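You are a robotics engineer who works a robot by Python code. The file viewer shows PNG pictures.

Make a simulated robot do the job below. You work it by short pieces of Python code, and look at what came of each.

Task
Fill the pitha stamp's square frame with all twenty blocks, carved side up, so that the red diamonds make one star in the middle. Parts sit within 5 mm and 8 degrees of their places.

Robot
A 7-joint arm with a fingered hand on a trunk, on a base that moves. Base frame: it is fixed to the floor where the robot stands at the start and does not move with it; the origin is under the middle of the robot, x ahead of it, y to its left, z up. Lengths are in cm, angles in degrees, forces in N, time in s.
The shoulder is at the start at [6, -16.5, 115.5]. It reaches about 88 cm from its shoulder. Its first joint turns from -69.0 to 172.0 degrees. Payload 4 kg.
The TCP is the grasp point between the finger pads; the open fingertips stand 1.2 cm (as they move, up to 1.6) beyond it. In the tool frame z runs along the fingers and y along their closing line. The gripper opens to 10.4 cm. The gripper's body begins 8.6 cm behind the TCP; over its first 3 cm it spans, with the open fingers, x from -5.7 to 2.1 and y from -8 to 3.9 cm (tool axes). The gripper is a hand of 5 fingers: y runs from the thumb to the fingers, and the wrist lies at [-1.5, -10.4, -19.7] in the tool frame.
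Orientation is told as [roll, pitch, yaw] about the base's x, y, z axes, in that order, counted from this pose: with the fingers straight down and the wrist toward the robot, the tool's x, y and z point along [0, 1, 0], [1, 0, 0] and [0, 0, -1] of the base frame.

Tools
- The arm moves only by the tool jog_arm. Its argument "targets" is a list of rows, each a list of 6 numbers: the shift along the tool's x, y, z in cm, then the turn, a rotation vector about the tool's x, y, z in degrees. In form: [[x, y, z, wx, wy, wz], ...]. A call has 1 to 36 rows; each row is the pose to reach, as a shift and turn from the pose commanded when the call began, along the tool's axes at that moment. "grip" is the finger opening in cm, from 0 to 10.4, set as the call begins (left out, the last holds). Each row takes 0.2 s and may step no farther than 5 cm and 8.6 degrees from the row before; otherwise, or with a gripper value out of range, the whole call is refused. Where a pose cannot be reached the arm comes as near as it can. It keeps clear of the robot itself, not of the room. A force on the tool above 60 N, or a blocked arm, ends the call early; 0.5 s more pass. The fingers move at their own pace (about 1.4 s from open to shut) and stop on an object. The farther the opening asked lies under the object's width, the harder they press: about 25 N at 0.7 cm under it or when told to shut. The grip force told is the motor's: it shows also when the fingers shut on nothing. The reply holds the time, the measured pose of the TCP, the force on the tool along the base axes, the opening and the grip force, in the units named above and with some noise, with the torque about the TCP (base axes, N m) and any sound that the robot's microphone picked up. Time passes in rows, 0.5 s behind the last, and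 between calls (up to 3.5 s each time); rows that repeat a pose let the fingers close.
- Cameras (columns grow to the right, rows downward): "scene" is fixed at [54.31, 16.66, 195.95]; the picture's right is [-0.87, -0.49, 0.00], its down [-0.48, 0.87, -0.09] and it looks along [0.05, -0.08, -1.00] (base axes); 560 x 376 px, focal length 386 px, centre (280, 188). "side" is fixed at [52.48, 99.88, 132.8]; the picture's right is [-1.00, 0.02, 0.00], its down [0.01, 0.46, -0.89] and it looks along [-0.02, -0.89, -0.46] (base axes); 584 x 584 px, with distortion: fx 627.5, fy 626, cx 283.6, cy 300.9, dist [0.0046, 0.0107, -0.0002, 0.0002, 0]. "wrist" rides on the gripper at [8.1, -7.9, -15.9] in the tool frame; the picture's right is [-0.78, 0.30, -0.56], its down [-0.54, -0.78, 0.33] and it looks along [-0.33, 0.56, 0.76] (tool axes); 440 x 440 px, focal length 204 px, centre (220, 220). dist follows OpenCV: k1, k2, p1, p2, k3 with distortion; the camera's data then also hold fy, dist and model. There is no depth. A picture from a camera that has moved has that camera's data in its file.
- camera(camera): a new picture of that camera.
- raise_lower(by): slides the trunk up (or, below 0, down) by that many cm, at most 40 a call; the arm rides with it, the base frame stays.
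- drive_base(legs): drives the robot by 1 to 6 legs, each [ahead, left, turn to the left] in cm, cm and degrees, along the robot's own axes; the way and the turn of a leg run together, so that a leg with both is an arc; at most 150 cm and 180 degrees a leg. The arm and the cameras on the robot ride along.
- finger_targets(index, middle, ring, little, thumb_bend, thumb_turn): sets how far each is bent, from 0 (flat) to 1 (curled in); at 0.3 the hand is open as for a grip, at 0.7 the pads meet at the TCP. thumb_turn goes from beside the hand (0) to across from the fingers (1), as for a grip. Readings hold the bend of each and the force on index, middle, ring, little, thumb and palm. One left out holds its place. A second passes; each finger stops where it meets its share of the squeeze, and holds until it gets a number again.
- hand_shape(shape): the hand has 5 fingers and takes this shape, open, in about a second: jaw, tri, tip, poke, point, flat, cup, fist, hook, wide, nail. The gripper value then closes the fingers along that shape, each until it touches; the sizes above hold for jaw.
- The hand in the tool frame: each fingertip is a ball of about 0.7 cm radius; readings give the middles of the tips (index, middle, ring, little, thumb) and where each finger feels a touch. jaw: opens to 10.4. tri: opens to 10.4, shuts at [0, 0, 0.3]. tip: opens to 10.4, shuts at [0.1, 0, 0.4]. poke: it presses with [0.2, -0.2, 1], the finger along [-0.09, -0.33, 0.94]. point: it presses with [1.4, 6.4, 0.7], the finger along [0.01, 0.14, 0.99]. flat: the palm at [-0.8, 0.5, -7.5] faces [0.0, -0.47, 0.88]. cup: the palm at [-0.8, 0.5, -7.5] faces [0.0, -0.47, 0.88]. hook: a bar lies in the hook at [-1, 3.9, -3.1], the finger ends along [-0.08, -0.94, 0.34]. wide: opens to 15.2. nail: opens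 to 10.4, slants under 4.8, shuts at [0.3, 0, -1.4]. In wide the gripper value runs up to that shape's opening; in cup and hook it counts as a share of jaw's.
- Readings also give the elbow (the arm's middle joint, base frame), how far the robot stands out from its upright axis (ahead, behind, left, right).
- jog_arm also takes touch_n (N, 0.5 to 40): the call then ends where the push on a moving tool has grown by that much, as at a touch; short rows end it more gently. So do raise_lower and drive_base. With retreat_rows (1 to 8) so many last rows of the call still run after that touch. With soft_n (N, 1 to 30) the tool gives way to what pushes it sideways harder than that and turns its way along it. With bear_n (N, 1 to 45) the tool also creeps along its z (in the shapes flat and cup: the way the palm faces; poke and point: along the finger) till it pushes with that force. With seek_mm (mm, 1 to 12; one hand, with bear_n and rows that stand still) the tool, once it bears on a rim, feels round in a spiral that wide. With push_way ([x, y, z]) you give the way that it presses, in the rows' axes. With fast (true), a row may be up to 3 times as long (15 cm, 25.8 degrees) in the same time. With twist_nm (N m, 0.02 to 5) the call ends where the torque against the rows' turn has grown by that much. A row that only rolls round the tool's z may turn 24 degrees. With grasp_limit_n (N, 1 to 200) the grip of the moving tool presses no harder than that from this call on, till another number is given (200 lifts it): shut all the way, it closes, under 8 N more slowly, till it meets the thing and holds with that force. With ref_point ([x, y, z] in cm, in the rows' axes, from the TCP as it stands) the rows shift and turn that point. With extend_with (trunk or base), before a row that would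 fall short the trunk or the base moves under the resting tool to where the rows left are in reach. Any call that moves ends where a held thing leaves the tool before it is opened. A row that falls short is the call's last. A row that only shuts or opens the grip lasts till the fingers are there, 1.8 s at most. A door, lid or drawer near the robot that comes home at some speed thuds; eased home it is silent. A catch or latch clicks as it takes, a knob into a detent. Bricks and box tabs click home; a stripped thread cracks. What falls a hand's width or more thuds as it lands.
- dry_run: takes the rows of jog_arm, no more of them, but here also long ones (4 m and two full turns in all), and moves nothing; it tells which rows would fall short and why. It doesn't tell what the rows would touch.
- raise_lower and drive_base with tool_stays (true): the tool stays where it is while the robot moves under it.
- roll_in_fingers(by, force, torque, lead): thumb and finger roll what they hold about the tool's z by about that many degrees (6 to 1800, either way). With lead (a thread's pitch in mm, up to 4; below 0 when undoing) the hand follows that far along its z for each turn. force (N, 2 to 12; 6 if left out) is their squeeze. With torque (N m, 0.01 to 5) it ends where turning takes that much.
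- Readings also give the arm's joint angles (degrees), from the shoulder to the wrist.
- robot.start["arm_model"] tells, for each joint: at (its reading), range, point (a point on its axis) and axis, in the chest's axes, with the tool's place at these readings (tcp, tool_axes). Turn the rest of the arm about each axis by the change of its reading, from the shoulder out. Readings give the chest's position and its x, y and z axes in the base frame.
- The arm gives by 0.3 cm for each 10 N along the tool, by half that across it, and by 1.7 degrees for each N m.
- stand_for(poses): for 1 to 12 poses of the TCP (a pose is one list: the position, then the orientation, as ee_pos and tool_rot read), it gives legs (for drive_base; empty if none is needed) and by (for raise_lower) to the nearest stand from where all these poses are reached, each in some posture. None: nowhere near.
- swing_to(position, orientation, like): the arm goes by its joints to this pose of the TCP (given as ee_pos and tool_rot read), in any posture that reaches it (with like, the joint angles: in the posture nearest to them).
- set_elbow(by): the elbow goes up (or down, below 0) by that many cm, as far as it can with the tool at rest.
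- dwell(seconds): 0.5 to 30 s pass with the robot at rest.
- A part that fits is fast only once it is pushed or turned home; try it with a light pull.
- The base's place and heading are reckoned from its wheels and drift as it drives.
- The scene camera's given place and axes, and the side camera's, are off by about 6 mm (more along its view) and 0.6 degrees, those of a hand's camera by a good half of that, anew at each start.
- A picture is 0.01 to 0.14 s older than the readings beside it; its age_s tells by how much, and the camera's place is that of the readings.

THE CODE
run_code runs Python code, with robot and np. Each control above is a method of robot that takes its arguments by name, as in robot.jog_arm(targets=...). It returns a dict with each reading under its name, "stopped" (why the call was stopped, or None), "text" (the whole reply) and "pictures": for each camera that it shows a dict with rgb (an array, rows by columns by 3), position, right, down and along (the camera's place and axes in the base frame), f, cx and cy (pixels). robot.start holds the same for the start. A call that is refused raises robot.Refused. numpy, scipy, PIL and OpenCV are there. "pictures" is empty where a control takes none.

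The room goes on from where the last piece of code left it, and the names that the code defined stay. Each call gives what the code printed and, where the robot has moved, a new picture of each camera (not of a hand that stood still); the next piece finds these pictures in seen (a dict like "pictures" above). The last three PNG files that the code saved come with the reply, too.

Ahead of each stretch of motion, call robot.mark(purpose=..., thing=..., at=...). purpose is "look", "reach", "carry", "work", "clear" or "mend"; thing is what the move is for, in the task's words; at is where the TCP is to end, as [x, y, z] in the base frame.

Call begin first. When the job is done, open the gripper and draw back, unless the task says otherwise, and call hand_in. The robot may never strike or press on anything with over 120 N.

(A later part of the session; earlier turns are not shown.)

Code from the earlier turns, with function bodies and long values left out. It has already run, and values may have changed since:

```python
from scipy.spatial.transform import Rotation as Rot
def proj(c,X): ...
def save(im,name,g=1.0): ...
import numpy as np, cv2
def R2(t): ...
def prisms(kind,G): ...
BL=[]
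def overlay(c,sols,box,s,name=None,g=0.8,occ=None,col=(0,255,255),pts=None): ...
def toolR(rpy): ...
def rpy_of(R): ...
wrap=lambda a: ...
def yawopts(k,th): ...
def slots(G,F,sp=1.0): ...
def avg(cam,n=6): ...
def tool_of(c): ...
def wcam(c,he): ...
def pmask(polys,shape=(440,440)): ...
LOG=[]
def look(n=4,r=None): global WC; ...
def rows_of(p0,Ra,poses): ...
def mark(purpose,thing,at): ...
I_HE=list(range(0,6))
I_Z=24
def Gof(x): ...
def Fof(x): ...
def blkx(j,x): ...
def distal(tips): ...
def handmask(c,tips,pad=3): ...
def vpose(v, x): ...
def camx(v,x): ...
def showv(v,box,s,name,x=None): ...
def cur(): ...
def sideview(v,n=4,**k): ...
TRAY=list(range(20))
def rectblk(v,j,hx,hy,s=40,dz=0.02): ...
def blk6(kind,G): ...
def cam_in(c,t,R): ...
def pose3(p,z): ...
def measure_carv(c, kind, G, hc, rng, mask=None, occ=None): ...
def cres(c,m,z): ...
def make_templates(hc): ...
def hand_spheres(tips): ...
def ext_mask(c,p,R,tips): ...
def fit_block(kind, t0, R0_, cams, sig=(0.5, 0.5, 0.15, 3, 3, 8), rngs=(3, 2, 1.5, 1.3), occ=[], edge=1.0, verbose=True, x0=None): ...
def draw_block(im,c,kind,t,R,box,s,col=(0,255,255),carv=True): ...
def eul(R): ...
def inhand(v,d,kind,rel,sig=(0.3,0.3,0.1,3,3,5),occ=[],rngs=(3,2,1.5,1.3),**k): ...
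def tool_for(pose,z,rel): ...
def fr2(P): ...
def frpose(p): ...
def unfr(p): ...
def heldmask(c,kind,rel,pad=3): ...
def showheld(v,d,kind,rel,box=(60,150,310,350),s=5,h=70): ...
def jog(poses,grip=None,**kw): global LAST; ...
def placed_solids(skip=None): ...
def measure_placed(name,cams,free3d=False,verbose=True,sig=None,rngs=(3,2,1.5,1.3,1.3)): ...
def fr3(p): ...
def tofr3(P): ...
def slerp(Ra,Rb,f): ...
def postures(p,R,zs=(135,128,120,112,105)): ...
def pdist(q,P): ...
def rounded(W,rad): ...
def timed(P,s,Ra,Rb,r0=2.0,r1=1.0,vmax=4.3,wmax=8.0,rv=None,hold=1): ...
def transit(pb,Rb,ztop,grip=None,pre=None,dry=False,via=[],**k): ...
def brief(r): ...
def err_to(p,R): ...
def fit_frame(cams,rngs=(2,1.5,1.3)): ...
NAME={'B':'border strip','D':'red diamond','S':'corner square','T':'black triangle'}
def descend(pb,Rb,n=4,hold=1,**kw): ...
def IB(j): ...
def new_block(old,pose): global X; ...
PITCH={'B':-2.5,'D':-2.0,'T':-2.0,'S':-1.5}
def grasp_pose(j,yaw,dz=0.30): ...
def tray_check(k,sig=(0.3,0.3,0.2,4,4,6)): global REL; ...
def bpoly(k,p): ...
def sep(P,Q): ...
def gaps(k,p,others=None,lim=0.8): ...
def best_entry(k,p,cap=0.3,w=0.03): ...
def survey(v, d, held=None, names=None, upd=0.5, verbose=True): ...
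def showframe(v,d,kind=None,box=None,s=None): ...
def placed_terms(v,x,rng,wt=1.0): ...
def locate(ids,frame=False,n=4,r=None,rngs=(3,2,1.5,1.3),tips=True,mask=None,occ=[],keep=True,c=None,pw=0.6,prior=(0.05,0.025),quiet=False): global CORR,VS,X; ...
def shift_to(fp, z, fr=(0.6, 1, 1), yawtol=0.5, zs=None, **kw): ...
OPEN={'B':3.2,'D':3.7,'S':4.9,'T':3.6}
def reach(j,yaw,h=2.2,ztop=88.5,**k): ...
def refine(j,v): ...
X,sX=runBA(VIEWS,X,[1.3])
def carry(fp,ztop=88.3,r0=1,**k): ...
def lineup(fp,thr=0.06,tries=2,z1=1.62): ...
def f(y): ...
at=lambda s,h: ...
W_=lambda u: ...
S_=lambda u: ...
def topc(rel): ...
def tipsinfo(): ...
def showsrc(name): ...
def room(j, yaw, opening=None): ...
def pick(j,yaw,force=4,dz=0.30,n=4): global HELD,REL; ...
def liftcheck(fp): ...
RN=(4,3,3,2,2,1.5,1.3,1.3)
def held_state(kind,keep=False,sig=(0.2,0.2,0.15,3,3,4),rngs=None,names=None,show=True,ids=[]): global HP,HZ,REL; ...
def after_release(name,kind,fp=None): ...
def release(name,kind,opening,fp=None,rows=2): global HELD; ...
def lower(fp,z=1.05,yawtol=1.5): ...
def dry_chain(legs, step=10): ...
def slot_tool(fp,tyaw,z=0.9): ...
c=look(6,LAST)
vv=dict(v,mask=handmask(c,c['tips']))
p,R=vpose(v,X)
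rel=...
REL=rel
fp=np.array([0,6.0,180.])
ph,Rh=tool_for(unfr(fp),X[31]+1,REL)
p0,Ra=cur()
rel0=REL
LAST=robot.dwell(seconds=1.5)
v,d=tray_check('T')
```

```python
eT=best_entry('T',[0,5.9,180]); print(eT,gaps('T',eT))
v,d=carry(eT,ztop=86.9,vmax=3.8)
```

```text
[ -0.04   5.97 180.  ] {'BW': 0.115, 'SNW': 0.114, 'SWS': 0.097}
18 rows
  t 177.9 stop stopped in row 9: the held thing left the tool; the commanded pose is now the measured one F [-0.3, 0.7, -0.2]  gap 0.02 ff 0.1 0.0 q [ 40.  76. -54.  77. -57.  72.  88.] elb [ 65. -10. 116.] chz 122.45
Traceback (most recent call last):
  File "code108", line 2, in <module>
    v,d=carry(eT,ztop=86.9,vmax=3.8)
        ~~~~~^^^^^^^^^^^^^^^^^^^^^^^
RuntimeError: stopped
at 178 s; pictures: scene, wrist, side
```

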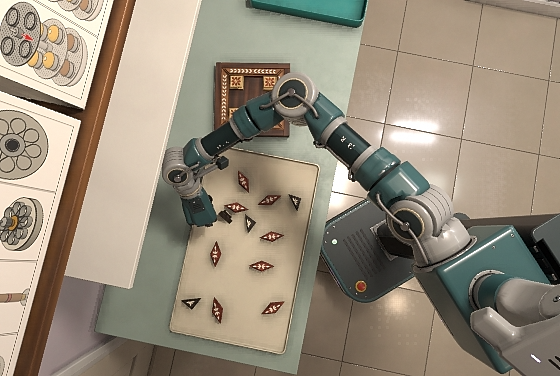

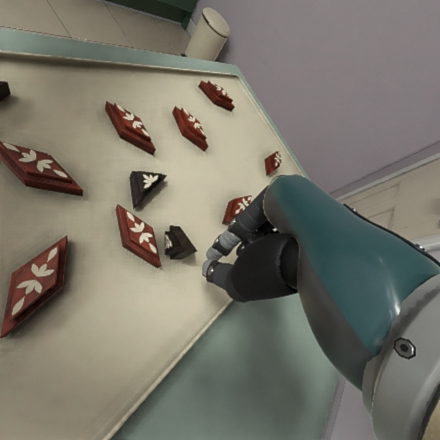

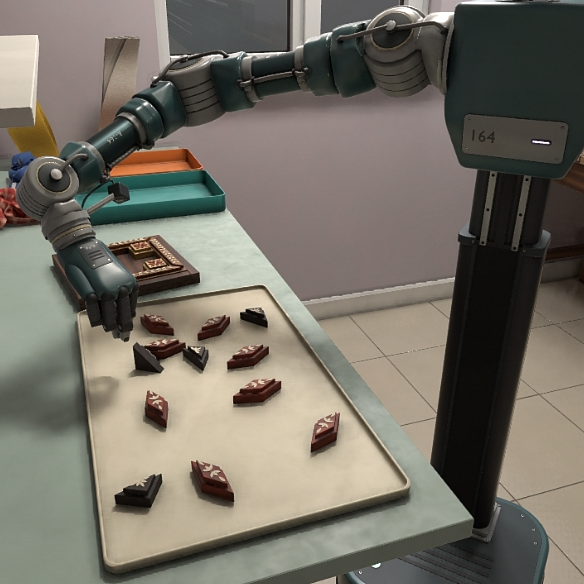

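```python
HELD=None
for i,(rows,a,rr) in enumerate(LOG):
    if i<8: continue
    print(i,len(rows),{k[:5]:v for k,v in a.items()},rr['time'],'gap',rr['finger_gap'],'gf',rr['grip_force'],'ff',rr['finger forces'][0],rr['finger forces'][4],'b',rr['bend'][:5],rr['fingertips'][0],rr['fingertips'][4],'mid',rr['fingertips'][1],'LOST' if rr['stopped'] and 'left' in rr['stopped'] else '')
```

```text
.27] mid [-0.9, -0.47, -4.72] 
32 8 {} 70.0 gap 3.82 gf 0.0 ff 0.0 0.0 b [0.56, 0.93, 0.95, 0.96, 0.56] [0.07, 2.57, 0.36] [-0.01, -2.62, 0.27] mid [-0.9, -0.47, -4.72] 
33 7 {'grip': 2.8} 72.0 gap 2.79 gf 0.2 ff 0.0 0.1 b [0.58, 0.93, 0.95, 0.96, 0.59] [0.05, 2.07, 0.36] [0.0, -2.16, 0.26] mid [-0.86, -0.37, -4.7] 
34 9 {'grasp': 4, 'grip': 0.0} 73.9 gap 1.52 gf 4.0 ff 3.0 2.6 b [0.66, 0.98, 0.99, 1.0, 0.64] [0.07, 1.2, 0.31] [0.07, -1.57, 0.38] mid [-0.83, -0.35, -5.48] 
35 6 {} 75.9 gap 1.52 gf 3.8 ff 2.6 2.5 b [0.67, 0.98, 1.0, 1.0, 0.64] [0.07, 1.2, 0.31] [0.07, -1.57, 0.38] mid [-0.74, -0.41, -5.52] 
36 16 {} 80.0 gap 1.48 gf 4.1 ff 2.9 3.0 b [0.67, 0.98, 1.0, 1.0, 0.64] [0.07, 1.2, 0.31] [-0.02, -1.52, 0.25] mid [-0.74, -0.41, -5.52] 
37 4 {} 80.9 gap 1.48 gf 4.4 ff 2.9 2.8 b [0.67, 0.98, 1.0, 1.0, 0.64] [0.07, 1.2, 0.31] [-0.02, -1.52, 0.25] mid [-0.74, -0.41, -5.52] 
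38 3 {} 81.6 gap 1.48 gf 3.7 ff 2.9 2.9 b [0.67, 0.98, 1.0, 1.0, 0.64] [0.07, 1.2, 0.31] [-0.02, -1.52, 0.25] mid [-0.74, -0.41, -5.52] 
39 3 {'touch': 3} 82.7 gap 1.48 gf 4.0 ff 2.9 2.9 b [0.67, 0.98, 1.0, 1.0, 0.64] [0.07, 1.2, 0.31] [-0.02, -1.52, 0.25] mid [-0.74, -0.41, -5.52] 
40 3 {} 83.7 gap 1.45 gf 4.0 ff 2.6 3.0 b [0.67, 0.98, 1.0, 1.0, 0.64] [0.07, 1.2, 0.31] [-0.02, -1.52, 0.25] mid [-0.74, -0.41, -5.52] 
41 2 {'grip': 2.8} 85.4 gap 2.65 gf 0.0 ff 0.5 0.0 b [0.59, 0.94, 0.96, 0.96, 0.59] [0.02, 2.13, 0.38] [0.03, -2.18, 0.31] mid [-0.84, -0.28, -4.88] 
42 18 {'grip': 3.2} 90.0 gap 3.04 gf 0.0 ff 0.1 0.1 b [0.58, 0.93, 0.95, 0.96, 0.58] [-0.03, 2.23, 0.37] [0.03, -2.36, 0.37] mid [-0.89, -0.43, -4.74] 
43 5 {} 91.1 gap 3.04 gf 0.1 ff 0.0 0.0 b [0.58, 0.93, 0.95, 0.96, 0.58] [-0.03, 2.23, 0.37] [0.03, -2.36, 0.37] mid [-0.89, -0.43, -4.74] 
44 8 {'grasp': 4, 'grip': 0.0} 93.7 gap 0.82 gf 3.8 ff 5.4 5.3 b [0.65, 0.98, 1.0, 1.0, 0.66] [0.11, 1.06, 0.55] [-0.01, -1.51, 0.41] mid [-0.92, -0.39, -5.34] 
45 2 {} 94.9 gap 0.78 gf 4.3 ff 4.2 4.3 b [0.65, 0.98, 1.0, 1.0, 0.66] [0.11, 1.06, 0.55] [0.01, -1.61, 0.29] mid [-0.92, -0.39, -5.34] 
46 19 {} 101.7 gap 0.91 gf 3.8 ff 4.4 4.5 b [0.65, 0.98, 1.0, 1.0, 0.65] [0.03, 1.09, 0.53] [-0.02, -1.48, 0.3] mid [-0.89, -0.41, -5.5] 
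47 4 {} 102.7 gap 0.91 gf 4.2 ff 4.4 4.5 b [0.65, 0.98, 1.0, 1.0, 0.65] [0.03, 1.09, 0.53] [-0.02, -1.48, 0.3] mid [-0.89, -0.41, -5.5] 
48 3 {} 103.4 gap 0.91 gf 4.1 ff 4.3 4.6 b [0.65, 0.98, 1.0, 1.0, 0.65] [0.03, 1.09, 0.53] [-0.02, -1.48, 0.3] mid [-0.89, -0.41, -5.5] 
49 3 {'touch': 3} 104.4 gap 0.91 gf 4.1 ff 4.3 4.5 b [0.65, 0.98, 1.0, 1.0, 0.65] [0.03, 1.09, 0.53] [-0.02, -1.48, 0.3] mid [-0.89, -0.41, -5.5] 
50 3 {} 105.3 gap 0.94 gf 3.8 ff 3.7 5.2 b [0.66, 0.98, 1.0, 1.0, 0.65] [0.11, 1.16, 0.35] [-0.02, -1.48, 0.3] mid [-0.89, -0.41, -5.5] 
51 2 {'grip': 2.8} 107.2 gap 2.5 gf 0.0 ff 0.1 0.1 b [0.58, 0.93, 0.95, 0.96, 0.6] [0.0, 2.15, 0.48] [-0.02, -2.31, 0.27] mid [-0.84, -0.26, -4.82] 
52 14 {'grip': 4.9} 111.2 gap 4.43 gf 0.1 ff 0.0 0.1 b [0.51, 0.93, 0.95, 0.96, 0.52] [-0.04, 3.14, 0.56] [0.0, -3.14, 0.24] mid [-0.83, -0.39, -4.71] 
53 5 {} 112.4 gap 4.43 gf 0.0 ff 0.1 0.0 b [0.51, 0.93, 0.95, 0.96, 0.52] [-0.04, 3.14, 0.56] [0.0, -3.14, 0.24] mid [-0.83, -0.39, -4.71] 
54 8 {'grasp': 4, 'grip': 0.0} 114.1 gap 2.92 gf 3.3 ff 3.9 4.1 b [0.58, 0.98, 1.0, 1.0, 0.58] [-0.01, 2.17, 0.49] [0.03, -2.37, 0.24] mid [-0.8, -0.32, -5.47] 
55 3 {} 115.1 gap 2.92 gf 3.7 ff 4.0 3.8 b [0.58, 0.98, 1.0, 1.0, 0.59] [-0.01, 2.17, 0.49] [0.03, -2.37, 0.24] mid [-0.8, -0.32, -5.47] 
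56 17 {} 118.7 gap 2.89 gf 4.0 ff 3.9 3.7 b [0.58, 0.98, 1.0, 1.0, 0.59] [-0.01, 2.17, 0.49] [0.03, -2.37, 0.24] mid [-0.77, -0.3, -5.45] 
57 4 {'touch': 3} 119.8 gap 2.89 gf 3.6 ff 3.9 3.6 b [0.58, 0.98, 1.0, 1.0, 0.59] [-0.01, 2.17, 0.49] [0.03, -2.37, 0.24] mid [-0.77, -0.3, -5.45] 
58 3 {'touch': 2} 121.2 gap 2.86 gf 3.8 ff 4.1 4.0 b [0.58, 0.98, 1.0, 1.0, 0.59] [-0.03, 2.07, 0.39] [0.03, -2.37, 0.24] mid [-0.77, -0.3, -5.45] 
59 2 {'grip': 3.9} 122.6 gap 3.96 gf 0.0 ff 1.9 0.0 b [0.53, 0.98, 1.0, 1.0, 0.56] [0.06, 2.77, 0.48] [0.06, -2.84, 0.35] mid [-0.77, -0.3, -5.45] 
60 9 {'grip': 4.9} 124.7 gap 4.81 gf 0.1 ff 0.0 0.0 b [0.51, 0.93, 0.95, 0.96, 0.52] [-0.01, 3.11, 0.34] [-0.03, -3.41, 0.29] mid [-0.76, -0.25, -4.78] 
61 5 {} 125.7 gap 4.81 gf 0.0 ff 0.0 0.0 b [0.51, 0.93, 0.95, 0.96, 0.52] [-0.01, 3.11, 0.34] [-0.03, -3.41, 0.29] mid [-0.76, -0.25, -4.78] 
62 8 {'grasp': 4, 'grip': 0.0} 127.4 gap 2.73 gf 3.9 ff 5.4 5.3 b [0.59, 0.97, 0.99, 1.0, 0.58] [0.0, 2.0, 0.39] [0.06, -2.4, 0.28] mid [-0.82, -0.3, -5.48] 
63 3 {} 128.5 gap 2.65 gf 4.1 ff 5.0 5.1 b [0.59, 0.98, 1.0, 1.0, 0.58] [0.0, 2.0, 0.39] [0.06, -2.4, 0.28] mid [-0.82, -0.3, -5.48] 
64 13 {} 131.3 gap 2.65 gf 4.0 ff 5.0 5.0 b [0.59, 0.98, 1.0, 1.0, 0.58] [0.0, 2.0, 0.39] [0.06, -2.4, 0.28] mid [-0.82, -0.3, -5.48] 
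65 4 {'touch': 3} 132.6 gap 2.65 gf 3.6 ff 5.1 5.0 b [0.59, 0.98, 1.0, 1.0, 0.58] [0.0, 2.0, 0.39] [0.06, -2.4, 0.28] mid [-0.82, -0.3, -5.48] 
66 3 {} 133.3 gap 2.65 gf 4.3 ff 5.2 5.0 b [0.59, 0.98, 1.0, 1.0, 0.58] [0.0, 2.0, 0.39] [0.06, -2.4, 0.28] mid [-0.82, -0.3, -5.48] 
67 2 {'grip': 3.7} 134.8 gap 3.76 gf 0.0 ff 2.7 0.0 b [0.54, 0.98, 1.0, 1.0, 0.55] [0.08, 2.66, 0.39] [0.0, -2.78, 0.26] mid [-0.82, -0.3, -5.48] 
68 21 {'grip': 4.9} 139.5 gap 4.99 gf 0.1 ff 0.0 0.0 b [0.51, 0.93, 0.95, 0.96, 0.52] [0.06, 3.16, 0.39] [0.03, -3.26, 0.28] mid [-0.89, -0.46, -4.71] 
69 5 {} 140.6 gap 4.99 gf 0.0 ff 0.1 0.0 b [0.51, 0.93, 0.95, 0.96, 0.52] [0.06, 3.16, 0.39] [0.03, -3.26, 0.28] mid [-0.89, -0.46, -4.71] 
70 8 {'grasp': 4, 'grip': 0.0} 142.5 gap 2.98 gf 4.2 ff 3.8 4.0 b [0.58, 0.98, 0.99, 1.0, 0.59] [-0.03, 2.15, 0.37] [-0.04, -2.36, 0.28] mid [-0.85, -0.44, -5.43] 
71 3 {} 143.5 gap 2.98 gf 4.4 ff 3.8 3.9 b [0.58, 0.98, 1.0, 1.0, 0.59] [-0.03, 2.15, 0.37] [-0.04, -2.36, 0.28] mid [-0.93, -0.44, -5.6] 
72 20 {} 148.2 gap 2.91 gf 4.0 ff 3.6 3.6 b [0.58, 0.98, 1.0, 1.0, 0.59] [-0.03, 2.15, 0.37] [-0.04, -2.36, 0.28] mid [-0.93, -0.44, -5.6] 
73 4 {'touch': 3} 149.4 gap 1.55 gf 0.0 ff 0.0 0.0 b [0.63, 0.93, 0.95, 0.96, 0.65] [-0.01, 1.5, 0.41] [-0.01, -1.5, 0.27] mid [-0.88, -0.4, -4.7] LOST
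74 19 {'grip': 4.9} 154.4 gap 4.71 gf 0.0 ff 0.1 0.0 b [0.5, 0.93, 0.95, 0.96, 0.52] [-0.06, 3.14, 0.39] [0.04, -3.21, 0.32] mid [-0.88, -0.4, -4.7] 
75 5 {} 155.6 gap 4.71 gf 0.0 ff 0.0 0.0 b [0.5, 0.93, 0.95, 0.96, 0.52] [-0.06, 3.14, 0.39] [0.04, -3.21, 0.32] mid [-0.88, -0.4, -4.7] 
76 2 {'grasp': 5, 'grip': 0.0} 156.9 gap 3.02 gf 4.6 ff 4.9 4.7 b [0.58, 0.95, 0.97, 0.98, 0.58] [0.0, 2.14, 0.37] [-0.04, -2.41, 0.27] mid [-0.88, -0.39, -5.06] 
77 3 {} 157.9 gap 2.87 gf 4.7 ff 4.6 4.7 b [0.58, 1.0, 1.0, 1.0, 0.59] [0.0, 2.14, 0.37] [-0.04, -2.41, 0.27] mid [-0.85, -0.27, -5.73] 
78 19 {} 162.5 gap 2.99 gf 5.0 ff 4.9 4.6 b [0.58, 1.0, 1.0, 1.0, 0.58] [0.0, 2.14, 0.37] [0.01, -2.16, 0.3] mid [-0.85, -0.27, -5.73] 
79 4 {'touch': 3} 163.6 gap 2.84 gf 5.6 ff 4.6 4.5 b [0.58, 1.0, 1.0, 1.0, 0.59] [0.0, 2.14, 0.37] [-0.11, -2.2, 0.29] mid [-0.85, -0.27, -5.73] 
80 3 {} 164.3 gap 2.82 gf 5.0 ff 5.5 6.4 b [0.58, 1.0, 1.0, 1.0, 0.6] [0.0, 2.14, 0.37] [-0.01, -2.27, 0.24] mid [-0.85, -0.27, -5.73] 
81 2 {'grip': 3.7} 166.0 gap 3.51 gf 0.0 ff 0.1 4.5 b [0.55, 1.0, 1.0, 1.0, 0.57] [0.01, 2.62, 0.41] [0.02, -2.43, 0.2] mid [-0.85, -0.27, -5.73] 
82 20 {'grip': 3.6} 170.9 gap 3.45 gf 0.0 ff 0.1 0.0 b [0.55, 0.93, 0.95, 0.96, 0.56] [-0.06, 2.54, 0.42] [0.01, -2.54, 0.31] mid [-0.77, -0.43, -4.91] 
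83 5 {} 171.9 gap 3.45 gf 0.0 ff 0.1 0.1 b [0.55, 0.93, 0.95, 0.96, 0.56] [-0.06, 2.54, 0.42] [0.01, -2.54, 0.31] mid [-0.77, -0.43, -4.91] 
84 2 {'grasp': 4.5, 'grip': 0.0} 173.4 gap 0.84 gf 3.0 ff 3.9 3.7 b [0.66, 0.96, 0.98, 0.99, 0.65] [0.12, 1.0, 0.38] [0.02, -1.61, 0.39] mid [-0.84, -0.25, -5.07] 
85 3 {} 174.2 gap 0.79 gf 3.5 ff 3.1 2.9 b [0.66, 0.97, 0.99, 0.99, 0.65] [0.13, 0.97, 0.53] [0.02, -1.61, 0.39] mid [-0.85, -0.25, -5.32] 
86 18 {} 177.9 gap 0.02 gf 0.1 ff 0.1 0.0 b [0.69, 0.93, 0.95, 0.97, 0.69] [0.29, 0.34, 0.43] [-0.05, -0.94, 0.33] mid [-0.81, -0.29, -4.66] LOST
at 178 s; pictures: none, as the robot has not moved
```

```python
c=look(6,LAST); p,R=cur(); print(p,rpy_of(R))
m=np.zeros((440,440),bool); m[218:266,158:202]=True
v=locate(TRAY,c=c,mask=m,tips=False,keep=False,occ=placed_solids(),rngs=RN); d=sideview(v,6)
showv(v,(100,160,250,290),8,'b.png')
cs=camx(d,X); save(overlay(cs,sum([blkx(j,X)[0] for j in TRAY],[]),(105,300,225,400),10,g=0.7),'c.png')
sc=avg('scene',8); save(overlay(sc,None,(200,185,270,245),14,g=0.8),'d.png')
```

```text
[74.05 21.03 86.87] [  0.55  -1.17 137.33]
  locate [-0.11  0.03  0.03 -0.09 -0.02 -0.01] +- [0.   0.   0.01 0.02 0.02 0.01] med 0.53 n 1003
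at 178 s; pictures: b.png, c.png, d.png
```

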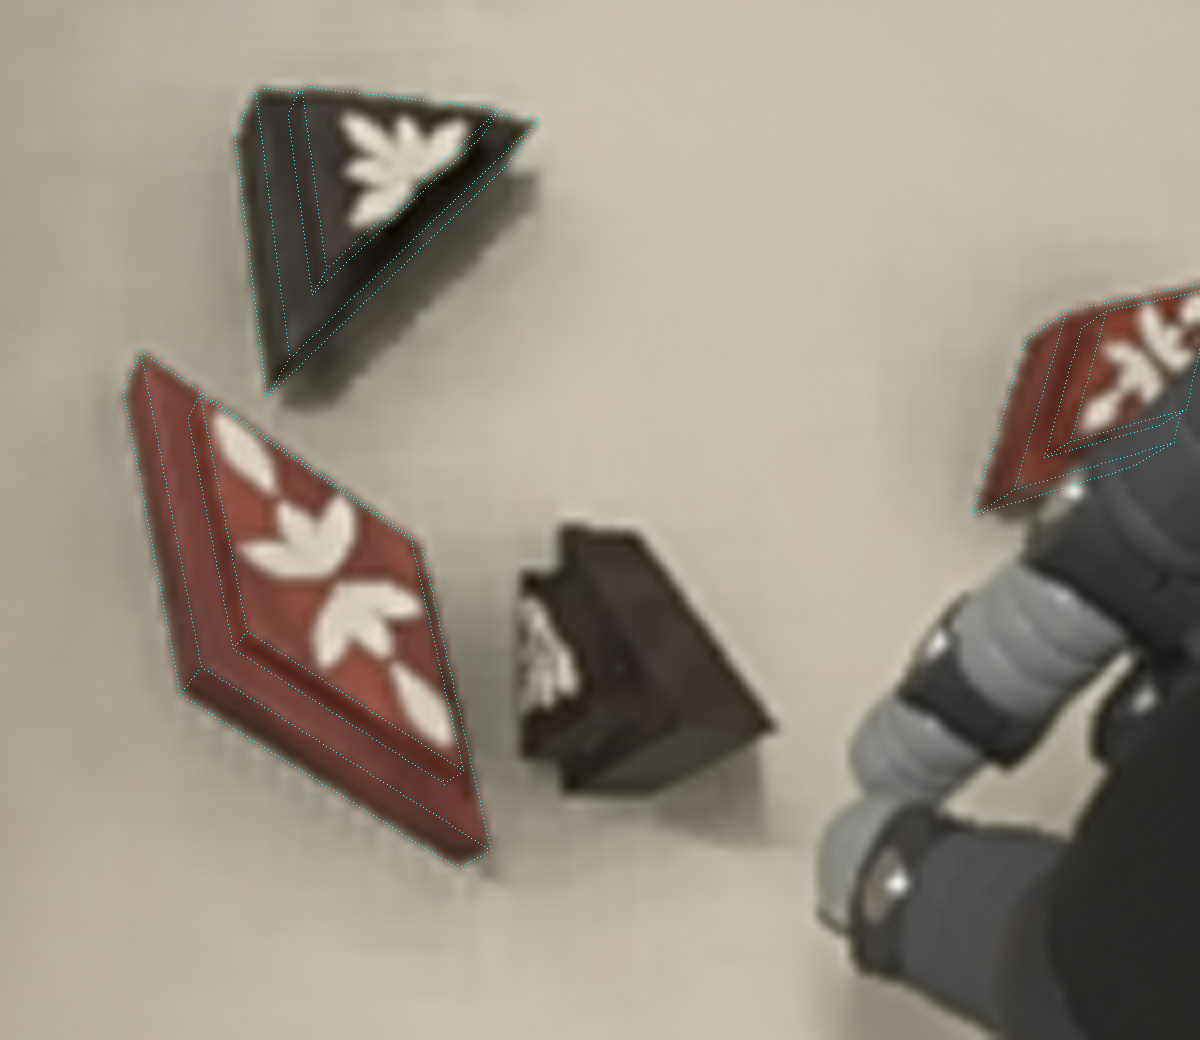

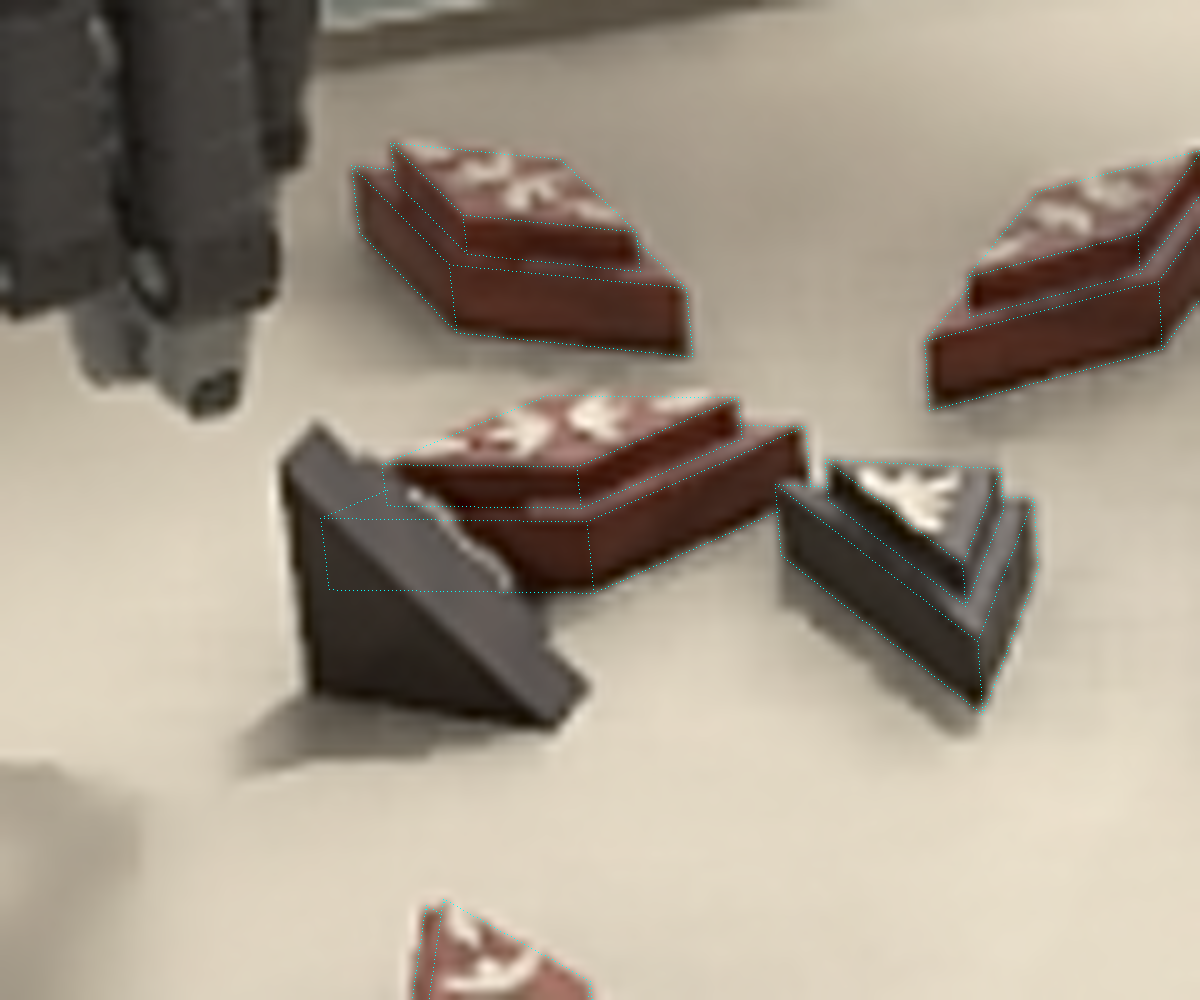

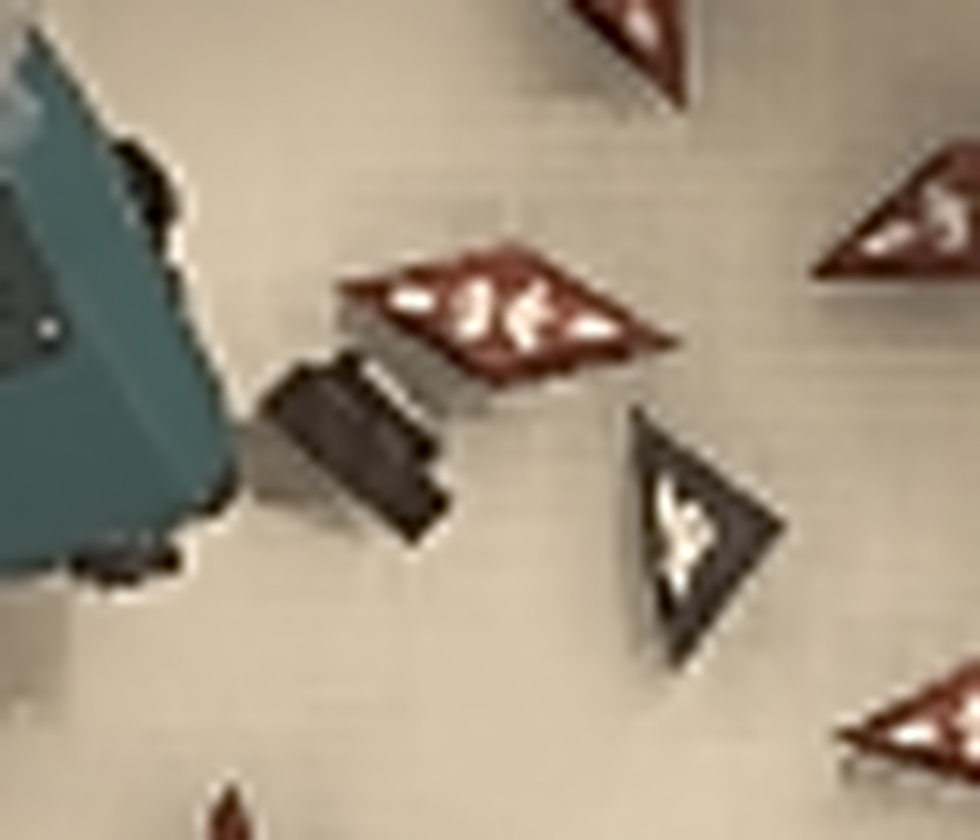

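```python
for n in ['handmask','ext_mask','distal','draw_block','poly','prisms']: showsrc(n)
P=prisms('T',Gof(X))[0][0]; print(P)
def standing(corner,phi):
    ez=np.array([np.cos(np.radians(phi)),np.sin(np.radians(phi)),0]); u=np.array([ez[1],-ez[0],0]); up_=np.array([0,0,1.])
    ey=-(u+up_)/np.sqrt(2); Rb=np.c_[np.cross(ey,ez),ey,ez]; ap=P[np.argmax(P[:,1])]
    return np.r_[corner,X[I_Z]]-Rb@np.r_[ap,0],Rb
cs=camx(d,X)
def hit(c,u,z):
    from scipy.optimize import least_squares
    return least_squares(lambda q: proj(c,np.array([[q[0],q[1],z]]))[0]-u,[70,20]).x
A=hit(cs,np.array([105+31.2,300+69.2]),X[I_Z]); B=hit(cs,np.array([105+55.6,300+73.0]),X[I_Z]); print(A,B,np.linalg.norm(B-A),np.degrees(np.arctan2(*(B-A)[::-1])))
phi=np.degrees(np.arctan2(*(B-A)[::-1]))+90
t,Rb=standing(A,phi); p,R=vpose(v,X); vm=handmask(c,c['tips'])
t,Rb=fit_block('T',t,Rb,[(camx(v,X),vm,1),(cs,None,1)],sig=(0.3,0.3,0.3,4,4,4),rngs=(5,4,3,2,1.5,1.3))
V=np.c_[P,np.zeros(3)]@Rb.T+t; print(V-[0,0,X[I_Z]],Rb[:,2],np.degrees(np.arctan2(Rb[1,2],Rb[0,2])))
im=overlay(camx(v,X),None,(140,200,220,280),12,g=0.7); draw_block(im,camx(v,X),'T',t,Rb,(140,200,220,280),12); save(im,'b.png')
im=overlay(cs,None,(120,330,180,385),16,g=0.7); draw_block(im,cs,'T',t,Rb,(120,330,180,385),16); save(im,'c.png')
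ST=(t,Rb,V)
```

```text
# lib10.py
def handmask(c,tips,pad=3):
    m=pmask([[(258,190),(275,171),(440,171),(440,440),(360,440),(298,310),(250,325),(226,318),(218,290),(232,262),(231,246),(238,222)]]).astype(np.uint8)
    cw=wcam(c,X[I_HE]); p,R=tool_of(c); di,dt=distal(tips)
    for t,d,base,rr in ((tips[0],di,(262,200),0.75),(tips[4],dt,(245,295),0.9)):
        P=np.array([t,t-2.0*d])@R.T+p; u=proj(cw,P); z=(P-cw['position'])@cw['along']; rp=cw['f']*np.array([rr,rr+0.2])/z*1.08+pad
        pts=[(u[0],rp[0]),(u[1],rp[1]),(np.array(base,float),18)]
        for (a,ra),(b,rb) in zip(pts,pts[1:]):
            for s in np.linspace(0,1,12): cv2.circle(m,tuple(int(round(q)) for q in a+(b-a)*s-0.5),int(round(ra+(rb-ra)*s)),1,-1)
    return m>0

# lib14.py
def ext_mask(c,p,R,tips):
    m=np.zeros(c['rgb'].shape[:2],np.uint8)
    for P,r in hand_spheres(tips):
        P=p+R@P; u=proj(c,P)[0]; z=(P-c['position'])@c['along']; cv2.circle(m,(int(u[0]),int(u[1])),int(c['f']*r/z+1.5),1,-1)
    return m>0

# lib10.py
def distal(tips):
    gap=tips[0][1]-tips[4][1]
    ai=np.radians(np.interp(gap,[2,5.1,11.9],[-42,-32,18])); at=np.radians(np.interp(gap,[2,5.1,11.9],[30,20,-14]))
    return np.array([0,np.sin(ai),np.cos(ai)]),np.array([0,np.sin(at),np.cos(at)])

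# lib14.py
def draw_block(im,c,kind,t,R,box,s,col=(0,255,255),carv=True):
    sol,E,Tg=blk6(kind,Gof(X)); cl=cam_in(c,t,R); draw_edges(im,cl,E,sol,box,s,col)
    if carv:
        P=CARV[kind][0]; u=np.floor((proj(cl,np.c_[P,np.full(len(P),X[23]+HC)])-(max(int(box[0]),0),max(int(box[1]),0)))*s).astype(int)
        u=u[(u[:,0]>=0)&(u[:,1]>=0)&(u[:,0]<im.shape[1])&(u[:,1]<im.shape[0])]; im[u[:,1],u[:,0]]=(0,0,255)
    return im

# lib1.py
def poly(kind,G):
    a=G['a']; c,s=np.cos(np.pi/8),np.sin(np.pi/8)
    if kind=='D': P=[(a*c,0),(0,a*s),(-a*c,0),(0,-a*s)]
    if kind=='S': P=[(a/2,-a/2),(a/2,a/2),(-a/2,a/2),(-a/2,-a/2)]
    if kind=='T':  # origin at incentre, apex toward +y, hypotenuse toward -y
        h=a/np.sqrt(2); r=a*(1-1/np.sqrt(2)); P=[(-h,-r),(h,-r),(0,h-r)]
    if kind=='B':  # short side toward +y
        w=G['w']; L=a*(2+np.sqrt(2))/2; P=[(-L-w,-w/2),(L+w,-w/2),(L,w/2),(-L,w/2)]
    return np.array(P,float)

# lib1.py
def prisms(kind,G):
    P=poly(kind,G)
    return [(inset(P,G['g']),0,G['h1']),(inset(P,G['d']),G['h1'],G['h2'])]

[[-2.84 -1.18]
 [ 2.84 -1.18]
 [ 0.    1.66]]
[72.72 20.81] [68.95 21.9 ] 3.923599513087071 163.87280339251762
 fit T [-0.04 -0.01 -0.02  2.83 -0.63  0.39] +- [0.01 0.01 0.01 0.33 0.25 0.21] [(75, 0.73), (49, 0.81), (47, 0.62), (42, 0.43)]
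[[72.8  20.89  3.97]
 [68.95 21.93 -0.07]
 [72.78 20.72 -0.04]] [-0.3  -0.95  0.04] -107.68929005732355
at 178 s; pictures: b.png, c.png
```

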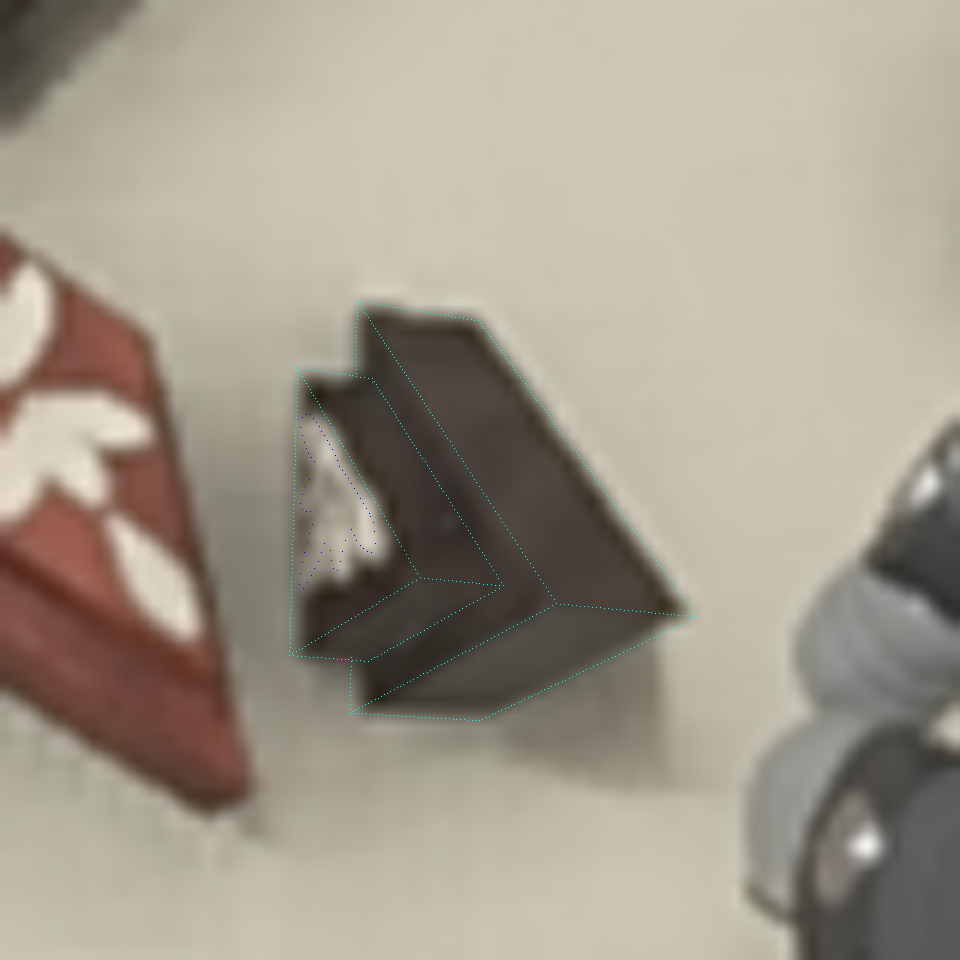

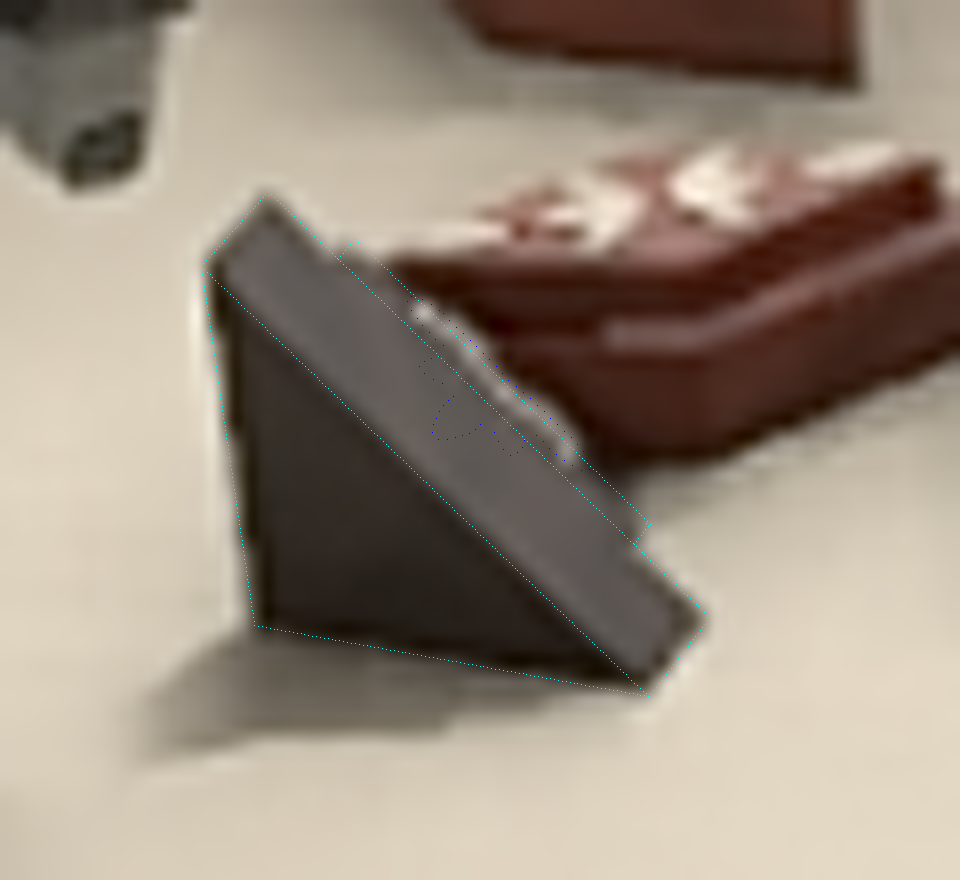

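```python
A=np.array([72.77,20.78]); w_=np.array([np.cos(np.radians(72.4)),np.sin(np.radians(72.4))]); u_=np.array([-w_[1],w_[0]])
p0,Ra=cur(); tip=np.array([0.1,0.55,0.42]); b0=p0+Ra@tip; print((b0[:2]-A)@w_,(b0[:2]-A)@u_,b0[2]-X[I_Z])
path=[(-0.5,-0.3,5.85),(-2.2,0.1,5.5),(-3.0,0.15,4.7),(-2.85,0.15,4.1),(-2.2,0.15,4.0),(-1.4,0.15,4.15),(-0.6,0.15,4.3),(0.2,0.15,4.35),(0.9,0.15,4.3),(1.4,0.15,4.35),(1.6,0.15,4.9)]
poses=[(np.r_[A+w_*a+u_*b,X[I_Z]+z]-Ra@tip,Ra) for a,b,z in path]
d=robot.dry_run(targets=rows_of(p0,Ra,poses)); print(d['text'][:200])
mark('mend',NAME['T'],poses[-1][0]); r=jog(poses)
```

```text
0.7864484390011274 -0.543099784119496 5.905231215057995
every row is in reach
fingertips at the last pose, as now bent (base frame): [[73.3, 21.9, 85.5], [74.5, 22.2, 90.6], [75.9, 23.2, 91.4], [76.8, 23.9, 92.1], [74.3, 21.2, 85.6]]
11 rows
  t 180.6   F [0.5, 0.5, 0.2]  gap 0.02 ff 0.0 0.0 q [ 39.  75. -55.  76. -58.  71.  88.] elb [ 64.  -9. 115.] chz 122.63
at 181 s; pictures: scene, wrist, side
```

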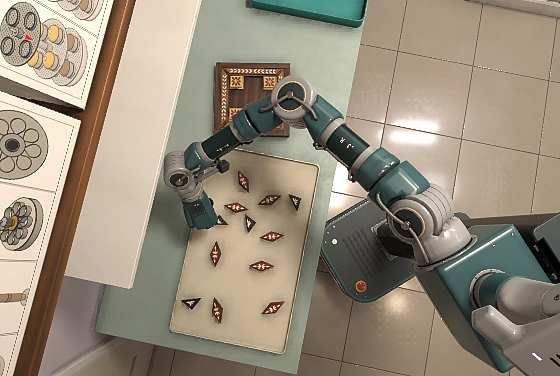

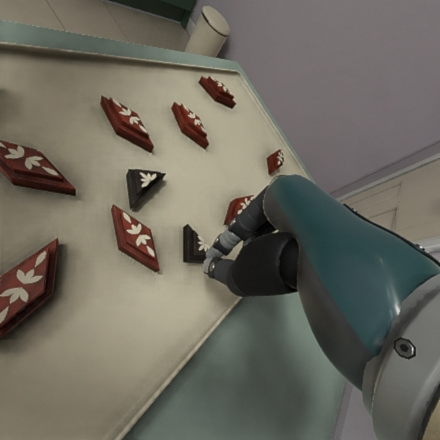

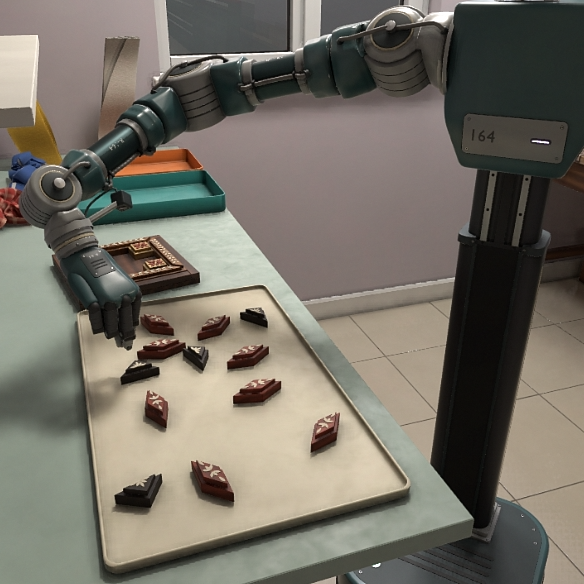

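```python
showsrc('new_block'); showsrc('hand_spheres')
c=look(6,LAST); m=np.zeros((440,440),bool); m[218:270,178:225]=True
v=locate(TRAY,c=c,mask=m,tips=False,keep=False,occ=placed_solids(),rngs=RN); d=sideview(v,6); vm=handmask(c,c['tips']); cs=camx(d,X); p,R=vpose(v,X)
q=np.r_[A+(w_+u_)*1.18,-62.6-90]
t,Rb=fit_block('T',*pose3(q,X[I_Z]),[(camx(v,X),vm,1),(cs,ext_mask(cs,p,R,c['tips']),1)],sig=(0.5,0.5,0.003,0.03,0.03,8),rngs=(6,5,4,3,2,1.5,1.3))
q=np.r_[t[:2],eul(Rb)[2]]; print(q); n=new_block(14,q); print(n,TRAY)
im=overlay(camx(v,X),None,(160,205,240,285),12,g=0.7); draw_block(im,camx(v,X),'T',t,Rb,(160,205,240,285),12); save(im,'b.png')
pg,Rg=grasp_pose(15,125); mark('reach',NAME['T'],pg)
LAST=robot.hand_shape(shape='tri'); print(LAST['text'])
```

```text
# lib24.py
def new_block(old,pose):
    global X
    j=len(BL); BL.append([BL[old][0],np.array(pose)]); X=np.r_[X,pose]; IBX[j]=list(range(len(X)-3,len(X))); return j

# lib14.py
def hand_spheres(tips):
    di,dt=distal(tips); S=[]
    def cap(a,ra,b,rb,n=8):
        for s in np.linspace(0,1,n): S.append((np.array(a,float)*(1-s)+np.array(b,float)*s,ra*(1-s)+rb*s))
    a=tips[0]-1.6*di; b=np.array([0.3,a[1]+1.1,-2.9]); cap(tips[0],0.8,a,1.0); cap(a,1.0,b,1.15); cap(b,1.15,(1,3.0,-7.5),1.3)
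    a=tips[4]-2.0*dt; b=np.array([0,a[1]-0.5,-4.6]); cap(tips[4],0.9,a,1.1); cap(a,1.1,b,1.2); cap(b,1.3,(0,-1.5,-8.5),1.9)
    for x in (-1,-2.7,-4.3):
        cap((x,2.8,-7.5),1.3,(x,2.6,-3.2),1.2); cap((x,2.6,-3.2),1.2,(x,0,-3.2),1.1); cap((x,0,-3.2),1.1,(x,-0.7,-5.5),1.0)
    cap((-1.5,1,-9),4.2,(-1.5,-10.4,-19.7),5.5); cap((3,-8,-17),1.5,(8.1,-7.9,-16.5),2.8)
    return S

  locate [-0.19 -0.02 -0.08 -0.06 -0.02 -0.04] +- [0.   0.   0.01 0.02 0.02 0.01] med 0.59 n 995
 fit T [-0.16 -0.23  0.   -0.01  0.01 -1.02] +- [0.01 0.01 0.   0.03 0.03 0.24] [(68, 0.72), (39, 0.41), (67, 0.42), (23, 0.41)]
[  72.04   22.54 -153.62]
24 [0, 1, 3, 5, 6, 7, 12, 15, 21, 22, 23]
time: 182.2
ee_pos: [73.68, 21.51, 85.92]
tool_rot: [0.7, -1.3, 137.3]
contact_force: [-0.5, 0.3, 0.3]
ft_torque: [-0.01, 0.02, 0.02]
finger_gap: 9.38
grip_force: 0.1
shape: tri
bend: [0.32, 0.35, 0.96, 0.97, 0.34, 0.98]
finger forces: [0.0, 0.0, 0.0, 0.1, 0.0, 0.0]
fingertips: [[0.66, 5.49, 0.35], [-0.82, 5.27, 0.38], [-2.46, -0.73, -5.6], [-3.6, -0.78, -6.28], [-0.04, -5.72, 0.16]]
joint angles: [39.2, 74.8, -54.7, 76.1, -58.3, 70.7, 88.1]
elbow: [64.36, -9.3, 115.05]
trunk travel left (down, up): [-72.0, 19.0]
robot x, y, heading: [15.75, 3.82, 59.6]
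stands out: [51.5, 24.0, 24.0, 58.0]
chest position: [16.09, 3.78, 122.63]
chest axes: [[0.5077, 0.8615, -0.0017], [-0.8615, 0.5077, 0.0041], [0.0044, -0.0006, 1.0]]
at 182 s; pictures: scene, wrist, side, b.png
```

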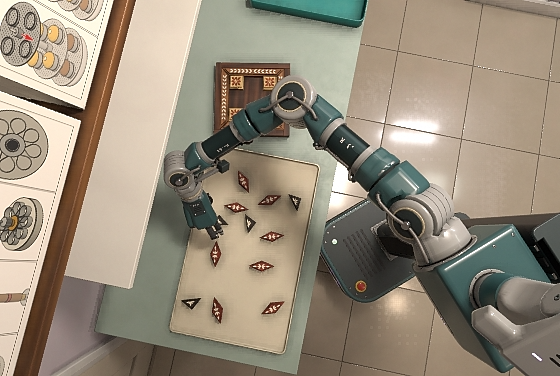

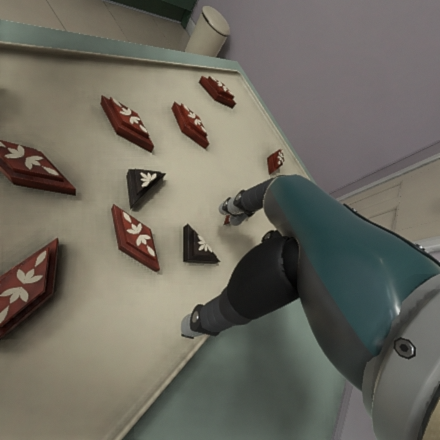

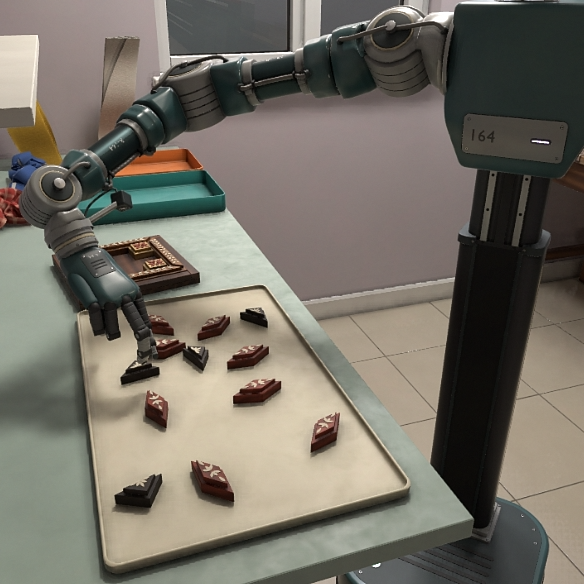

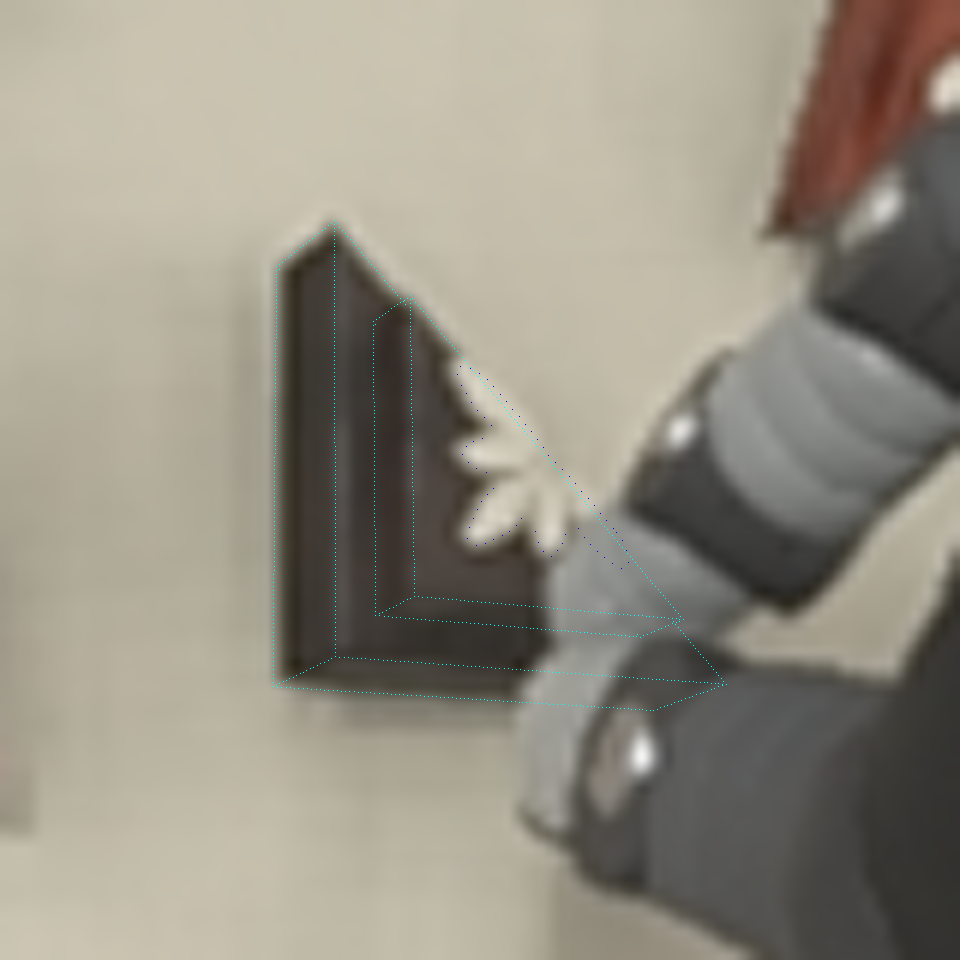

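```python
TRAY.append(24); print(TRAY)
code='''
def handmask(c,tips,pad=3):
    m=pmask([[(258,190),(275,171),(440,171),(440,440),(360,440),(298,310),(250,325),(226,318),(218,290),(232,262),(231,246),(238,222)]]).astype(np.uint8)
    cw=wcam(c,X[I_HE]); p,R=tool_of(c); di,dt=distal(tips)
    F=[(tips[0],di,(262,200),0.75),(tips[4],dt,(245,295),0.9)]
    if tips[1][2]>-1.5: F.append((tips[1],di,(268,215),0.75))
    for t,d,base,rr in F:
        P=np.array([t,t-2.0*d])@R.T+p; u=proj(cw,P); z=(P-cw['position'])@cw['along']; rp=cw['f']*np.array([rr,rr+0.2])/z*1.08+pad
        pts=[(u[0],rp[0]),(u[1],rp[1]),(np.array(base,float),18)]
        for (a,ra),(b,rb) in zip(pts,pts[1:]):
            for s in np.linspace(0,1,12): cv2.circle(m,tuple(int(round(q)) for q in a+(b-a)*s-0.5),int(round(ra+(rb-ra)*s)),1,-1)
    return m>0
def hand_spheres(tips):
    di,dt=distal(tips); S=[]; tri=tips[1][2]>-1.5
    def cap(a,ra,b,rb,n=8):
        for s in np.linspace(0,1,n): S.append((np.array(a,float)*(1-s)+np.array(b,float)*s,ra*(1-s)+rb*s))
    for t,xb in [(tips[0],1)]+([(tips[1],-1)] if tri else []):
        a=t-1.6*di; b=np.array([t[0]*0.7+0.3*xb,a[1]+1.1,-2.9]); cap(t,0.8,a,1.0); cap(a,1.0,b,1.15); cap(b,1.15,(xb,3.0,-7.5),1.3)
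    a=tips[4]-2.0*dt; b=np.array([0,a[1]-0.5,-4.6]); cap(tips[4],0.9,a,1.1); cap(a,1.1,b,1.2); cap(b,1.3,(0,-1.5,-8.5),1.9)
    for x in ((-2.7,-4.3) if tri else (-1,-2.7,-4.3)):
        cap((x,2.8,-7.5),1.3,(x,2.6,-3.2),1.2); cap((x,2.6,-3.2),1.2,(x,0,-3.2),1.1); cap((x,0,-3.2),1.1,(x,-0.7,-5.5),1.0)
    cap((-1.5,1,-9),4.2,(-1.5,-10.4,-19.7),5.5); cap((3,-8,-17),1.5,(8.1,-7.9,-16.5),2.8)
    return S
TG=dict(off=90,pt=(0,-0.083),tool=(-0.03,-0.12))   # triangle grip: tool yaw = block yaw + off; this block point goes to this tool point
def grasp_pose(j,yaw,dz=0.30):
    b=X[IB(j)]; k=BL[j][0]; c=b[:2].copy(); o=[0.05,-0.1]
    if k=='T':
        y=b[2]+TG['off']; y=yaw+wrap(y-yaw); assert abs(y-yaw)<15; c=c+R2(b[2])@TG['pt']; o=TG['tool']
    else: y=min(yawopts(k,b[2]),key=lambda a:abs(wrap(a-yaw)))
    R=toolR([0,PITCH[k],y]); return np.r_[c,X[I_Z]+X[23]]-R@[o[0],o[1],dz],R
'''
open('lib39.py','w').write(code); exec(code); OPEN['T']=3.0
v=reach(15,125,ztop=87.0); refine(15,v); print(LAST['fingertips'])
```

```text
[0, 1, 3, 5, 6, 7, 12, 15, 21, 22, 23, 24]
11 rows
  t 184.9   F [-0.4, 0.5, 0.3]  gap 3.07 ff 0.0 0.0 q [ 57.  43. -60.  61. -80.  61. 117.] elb [ 63.   9. 109.] chz 122.55
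  locate [ 0.04  0.14 -0.01  0.02 -0.07 -0.06] +- [0.   0.   0.01 0.02 0.02 0.01] med 0.60 n 421
  error in tool axes [-0.03  0.19 -0.01] [-0.03 -0.45  0.17]
  refine 15 [-0.   -0.02  0.06]
[[0.91, 2.21, 0.43], [-0.92, 2.25, 0.37], [-2.46, -0.73, -5.6], [-3.72, -0.84, -6.19], [0.0, -2.28, 0.33]]
at 185 s; pictures: scene, wrist, side
```

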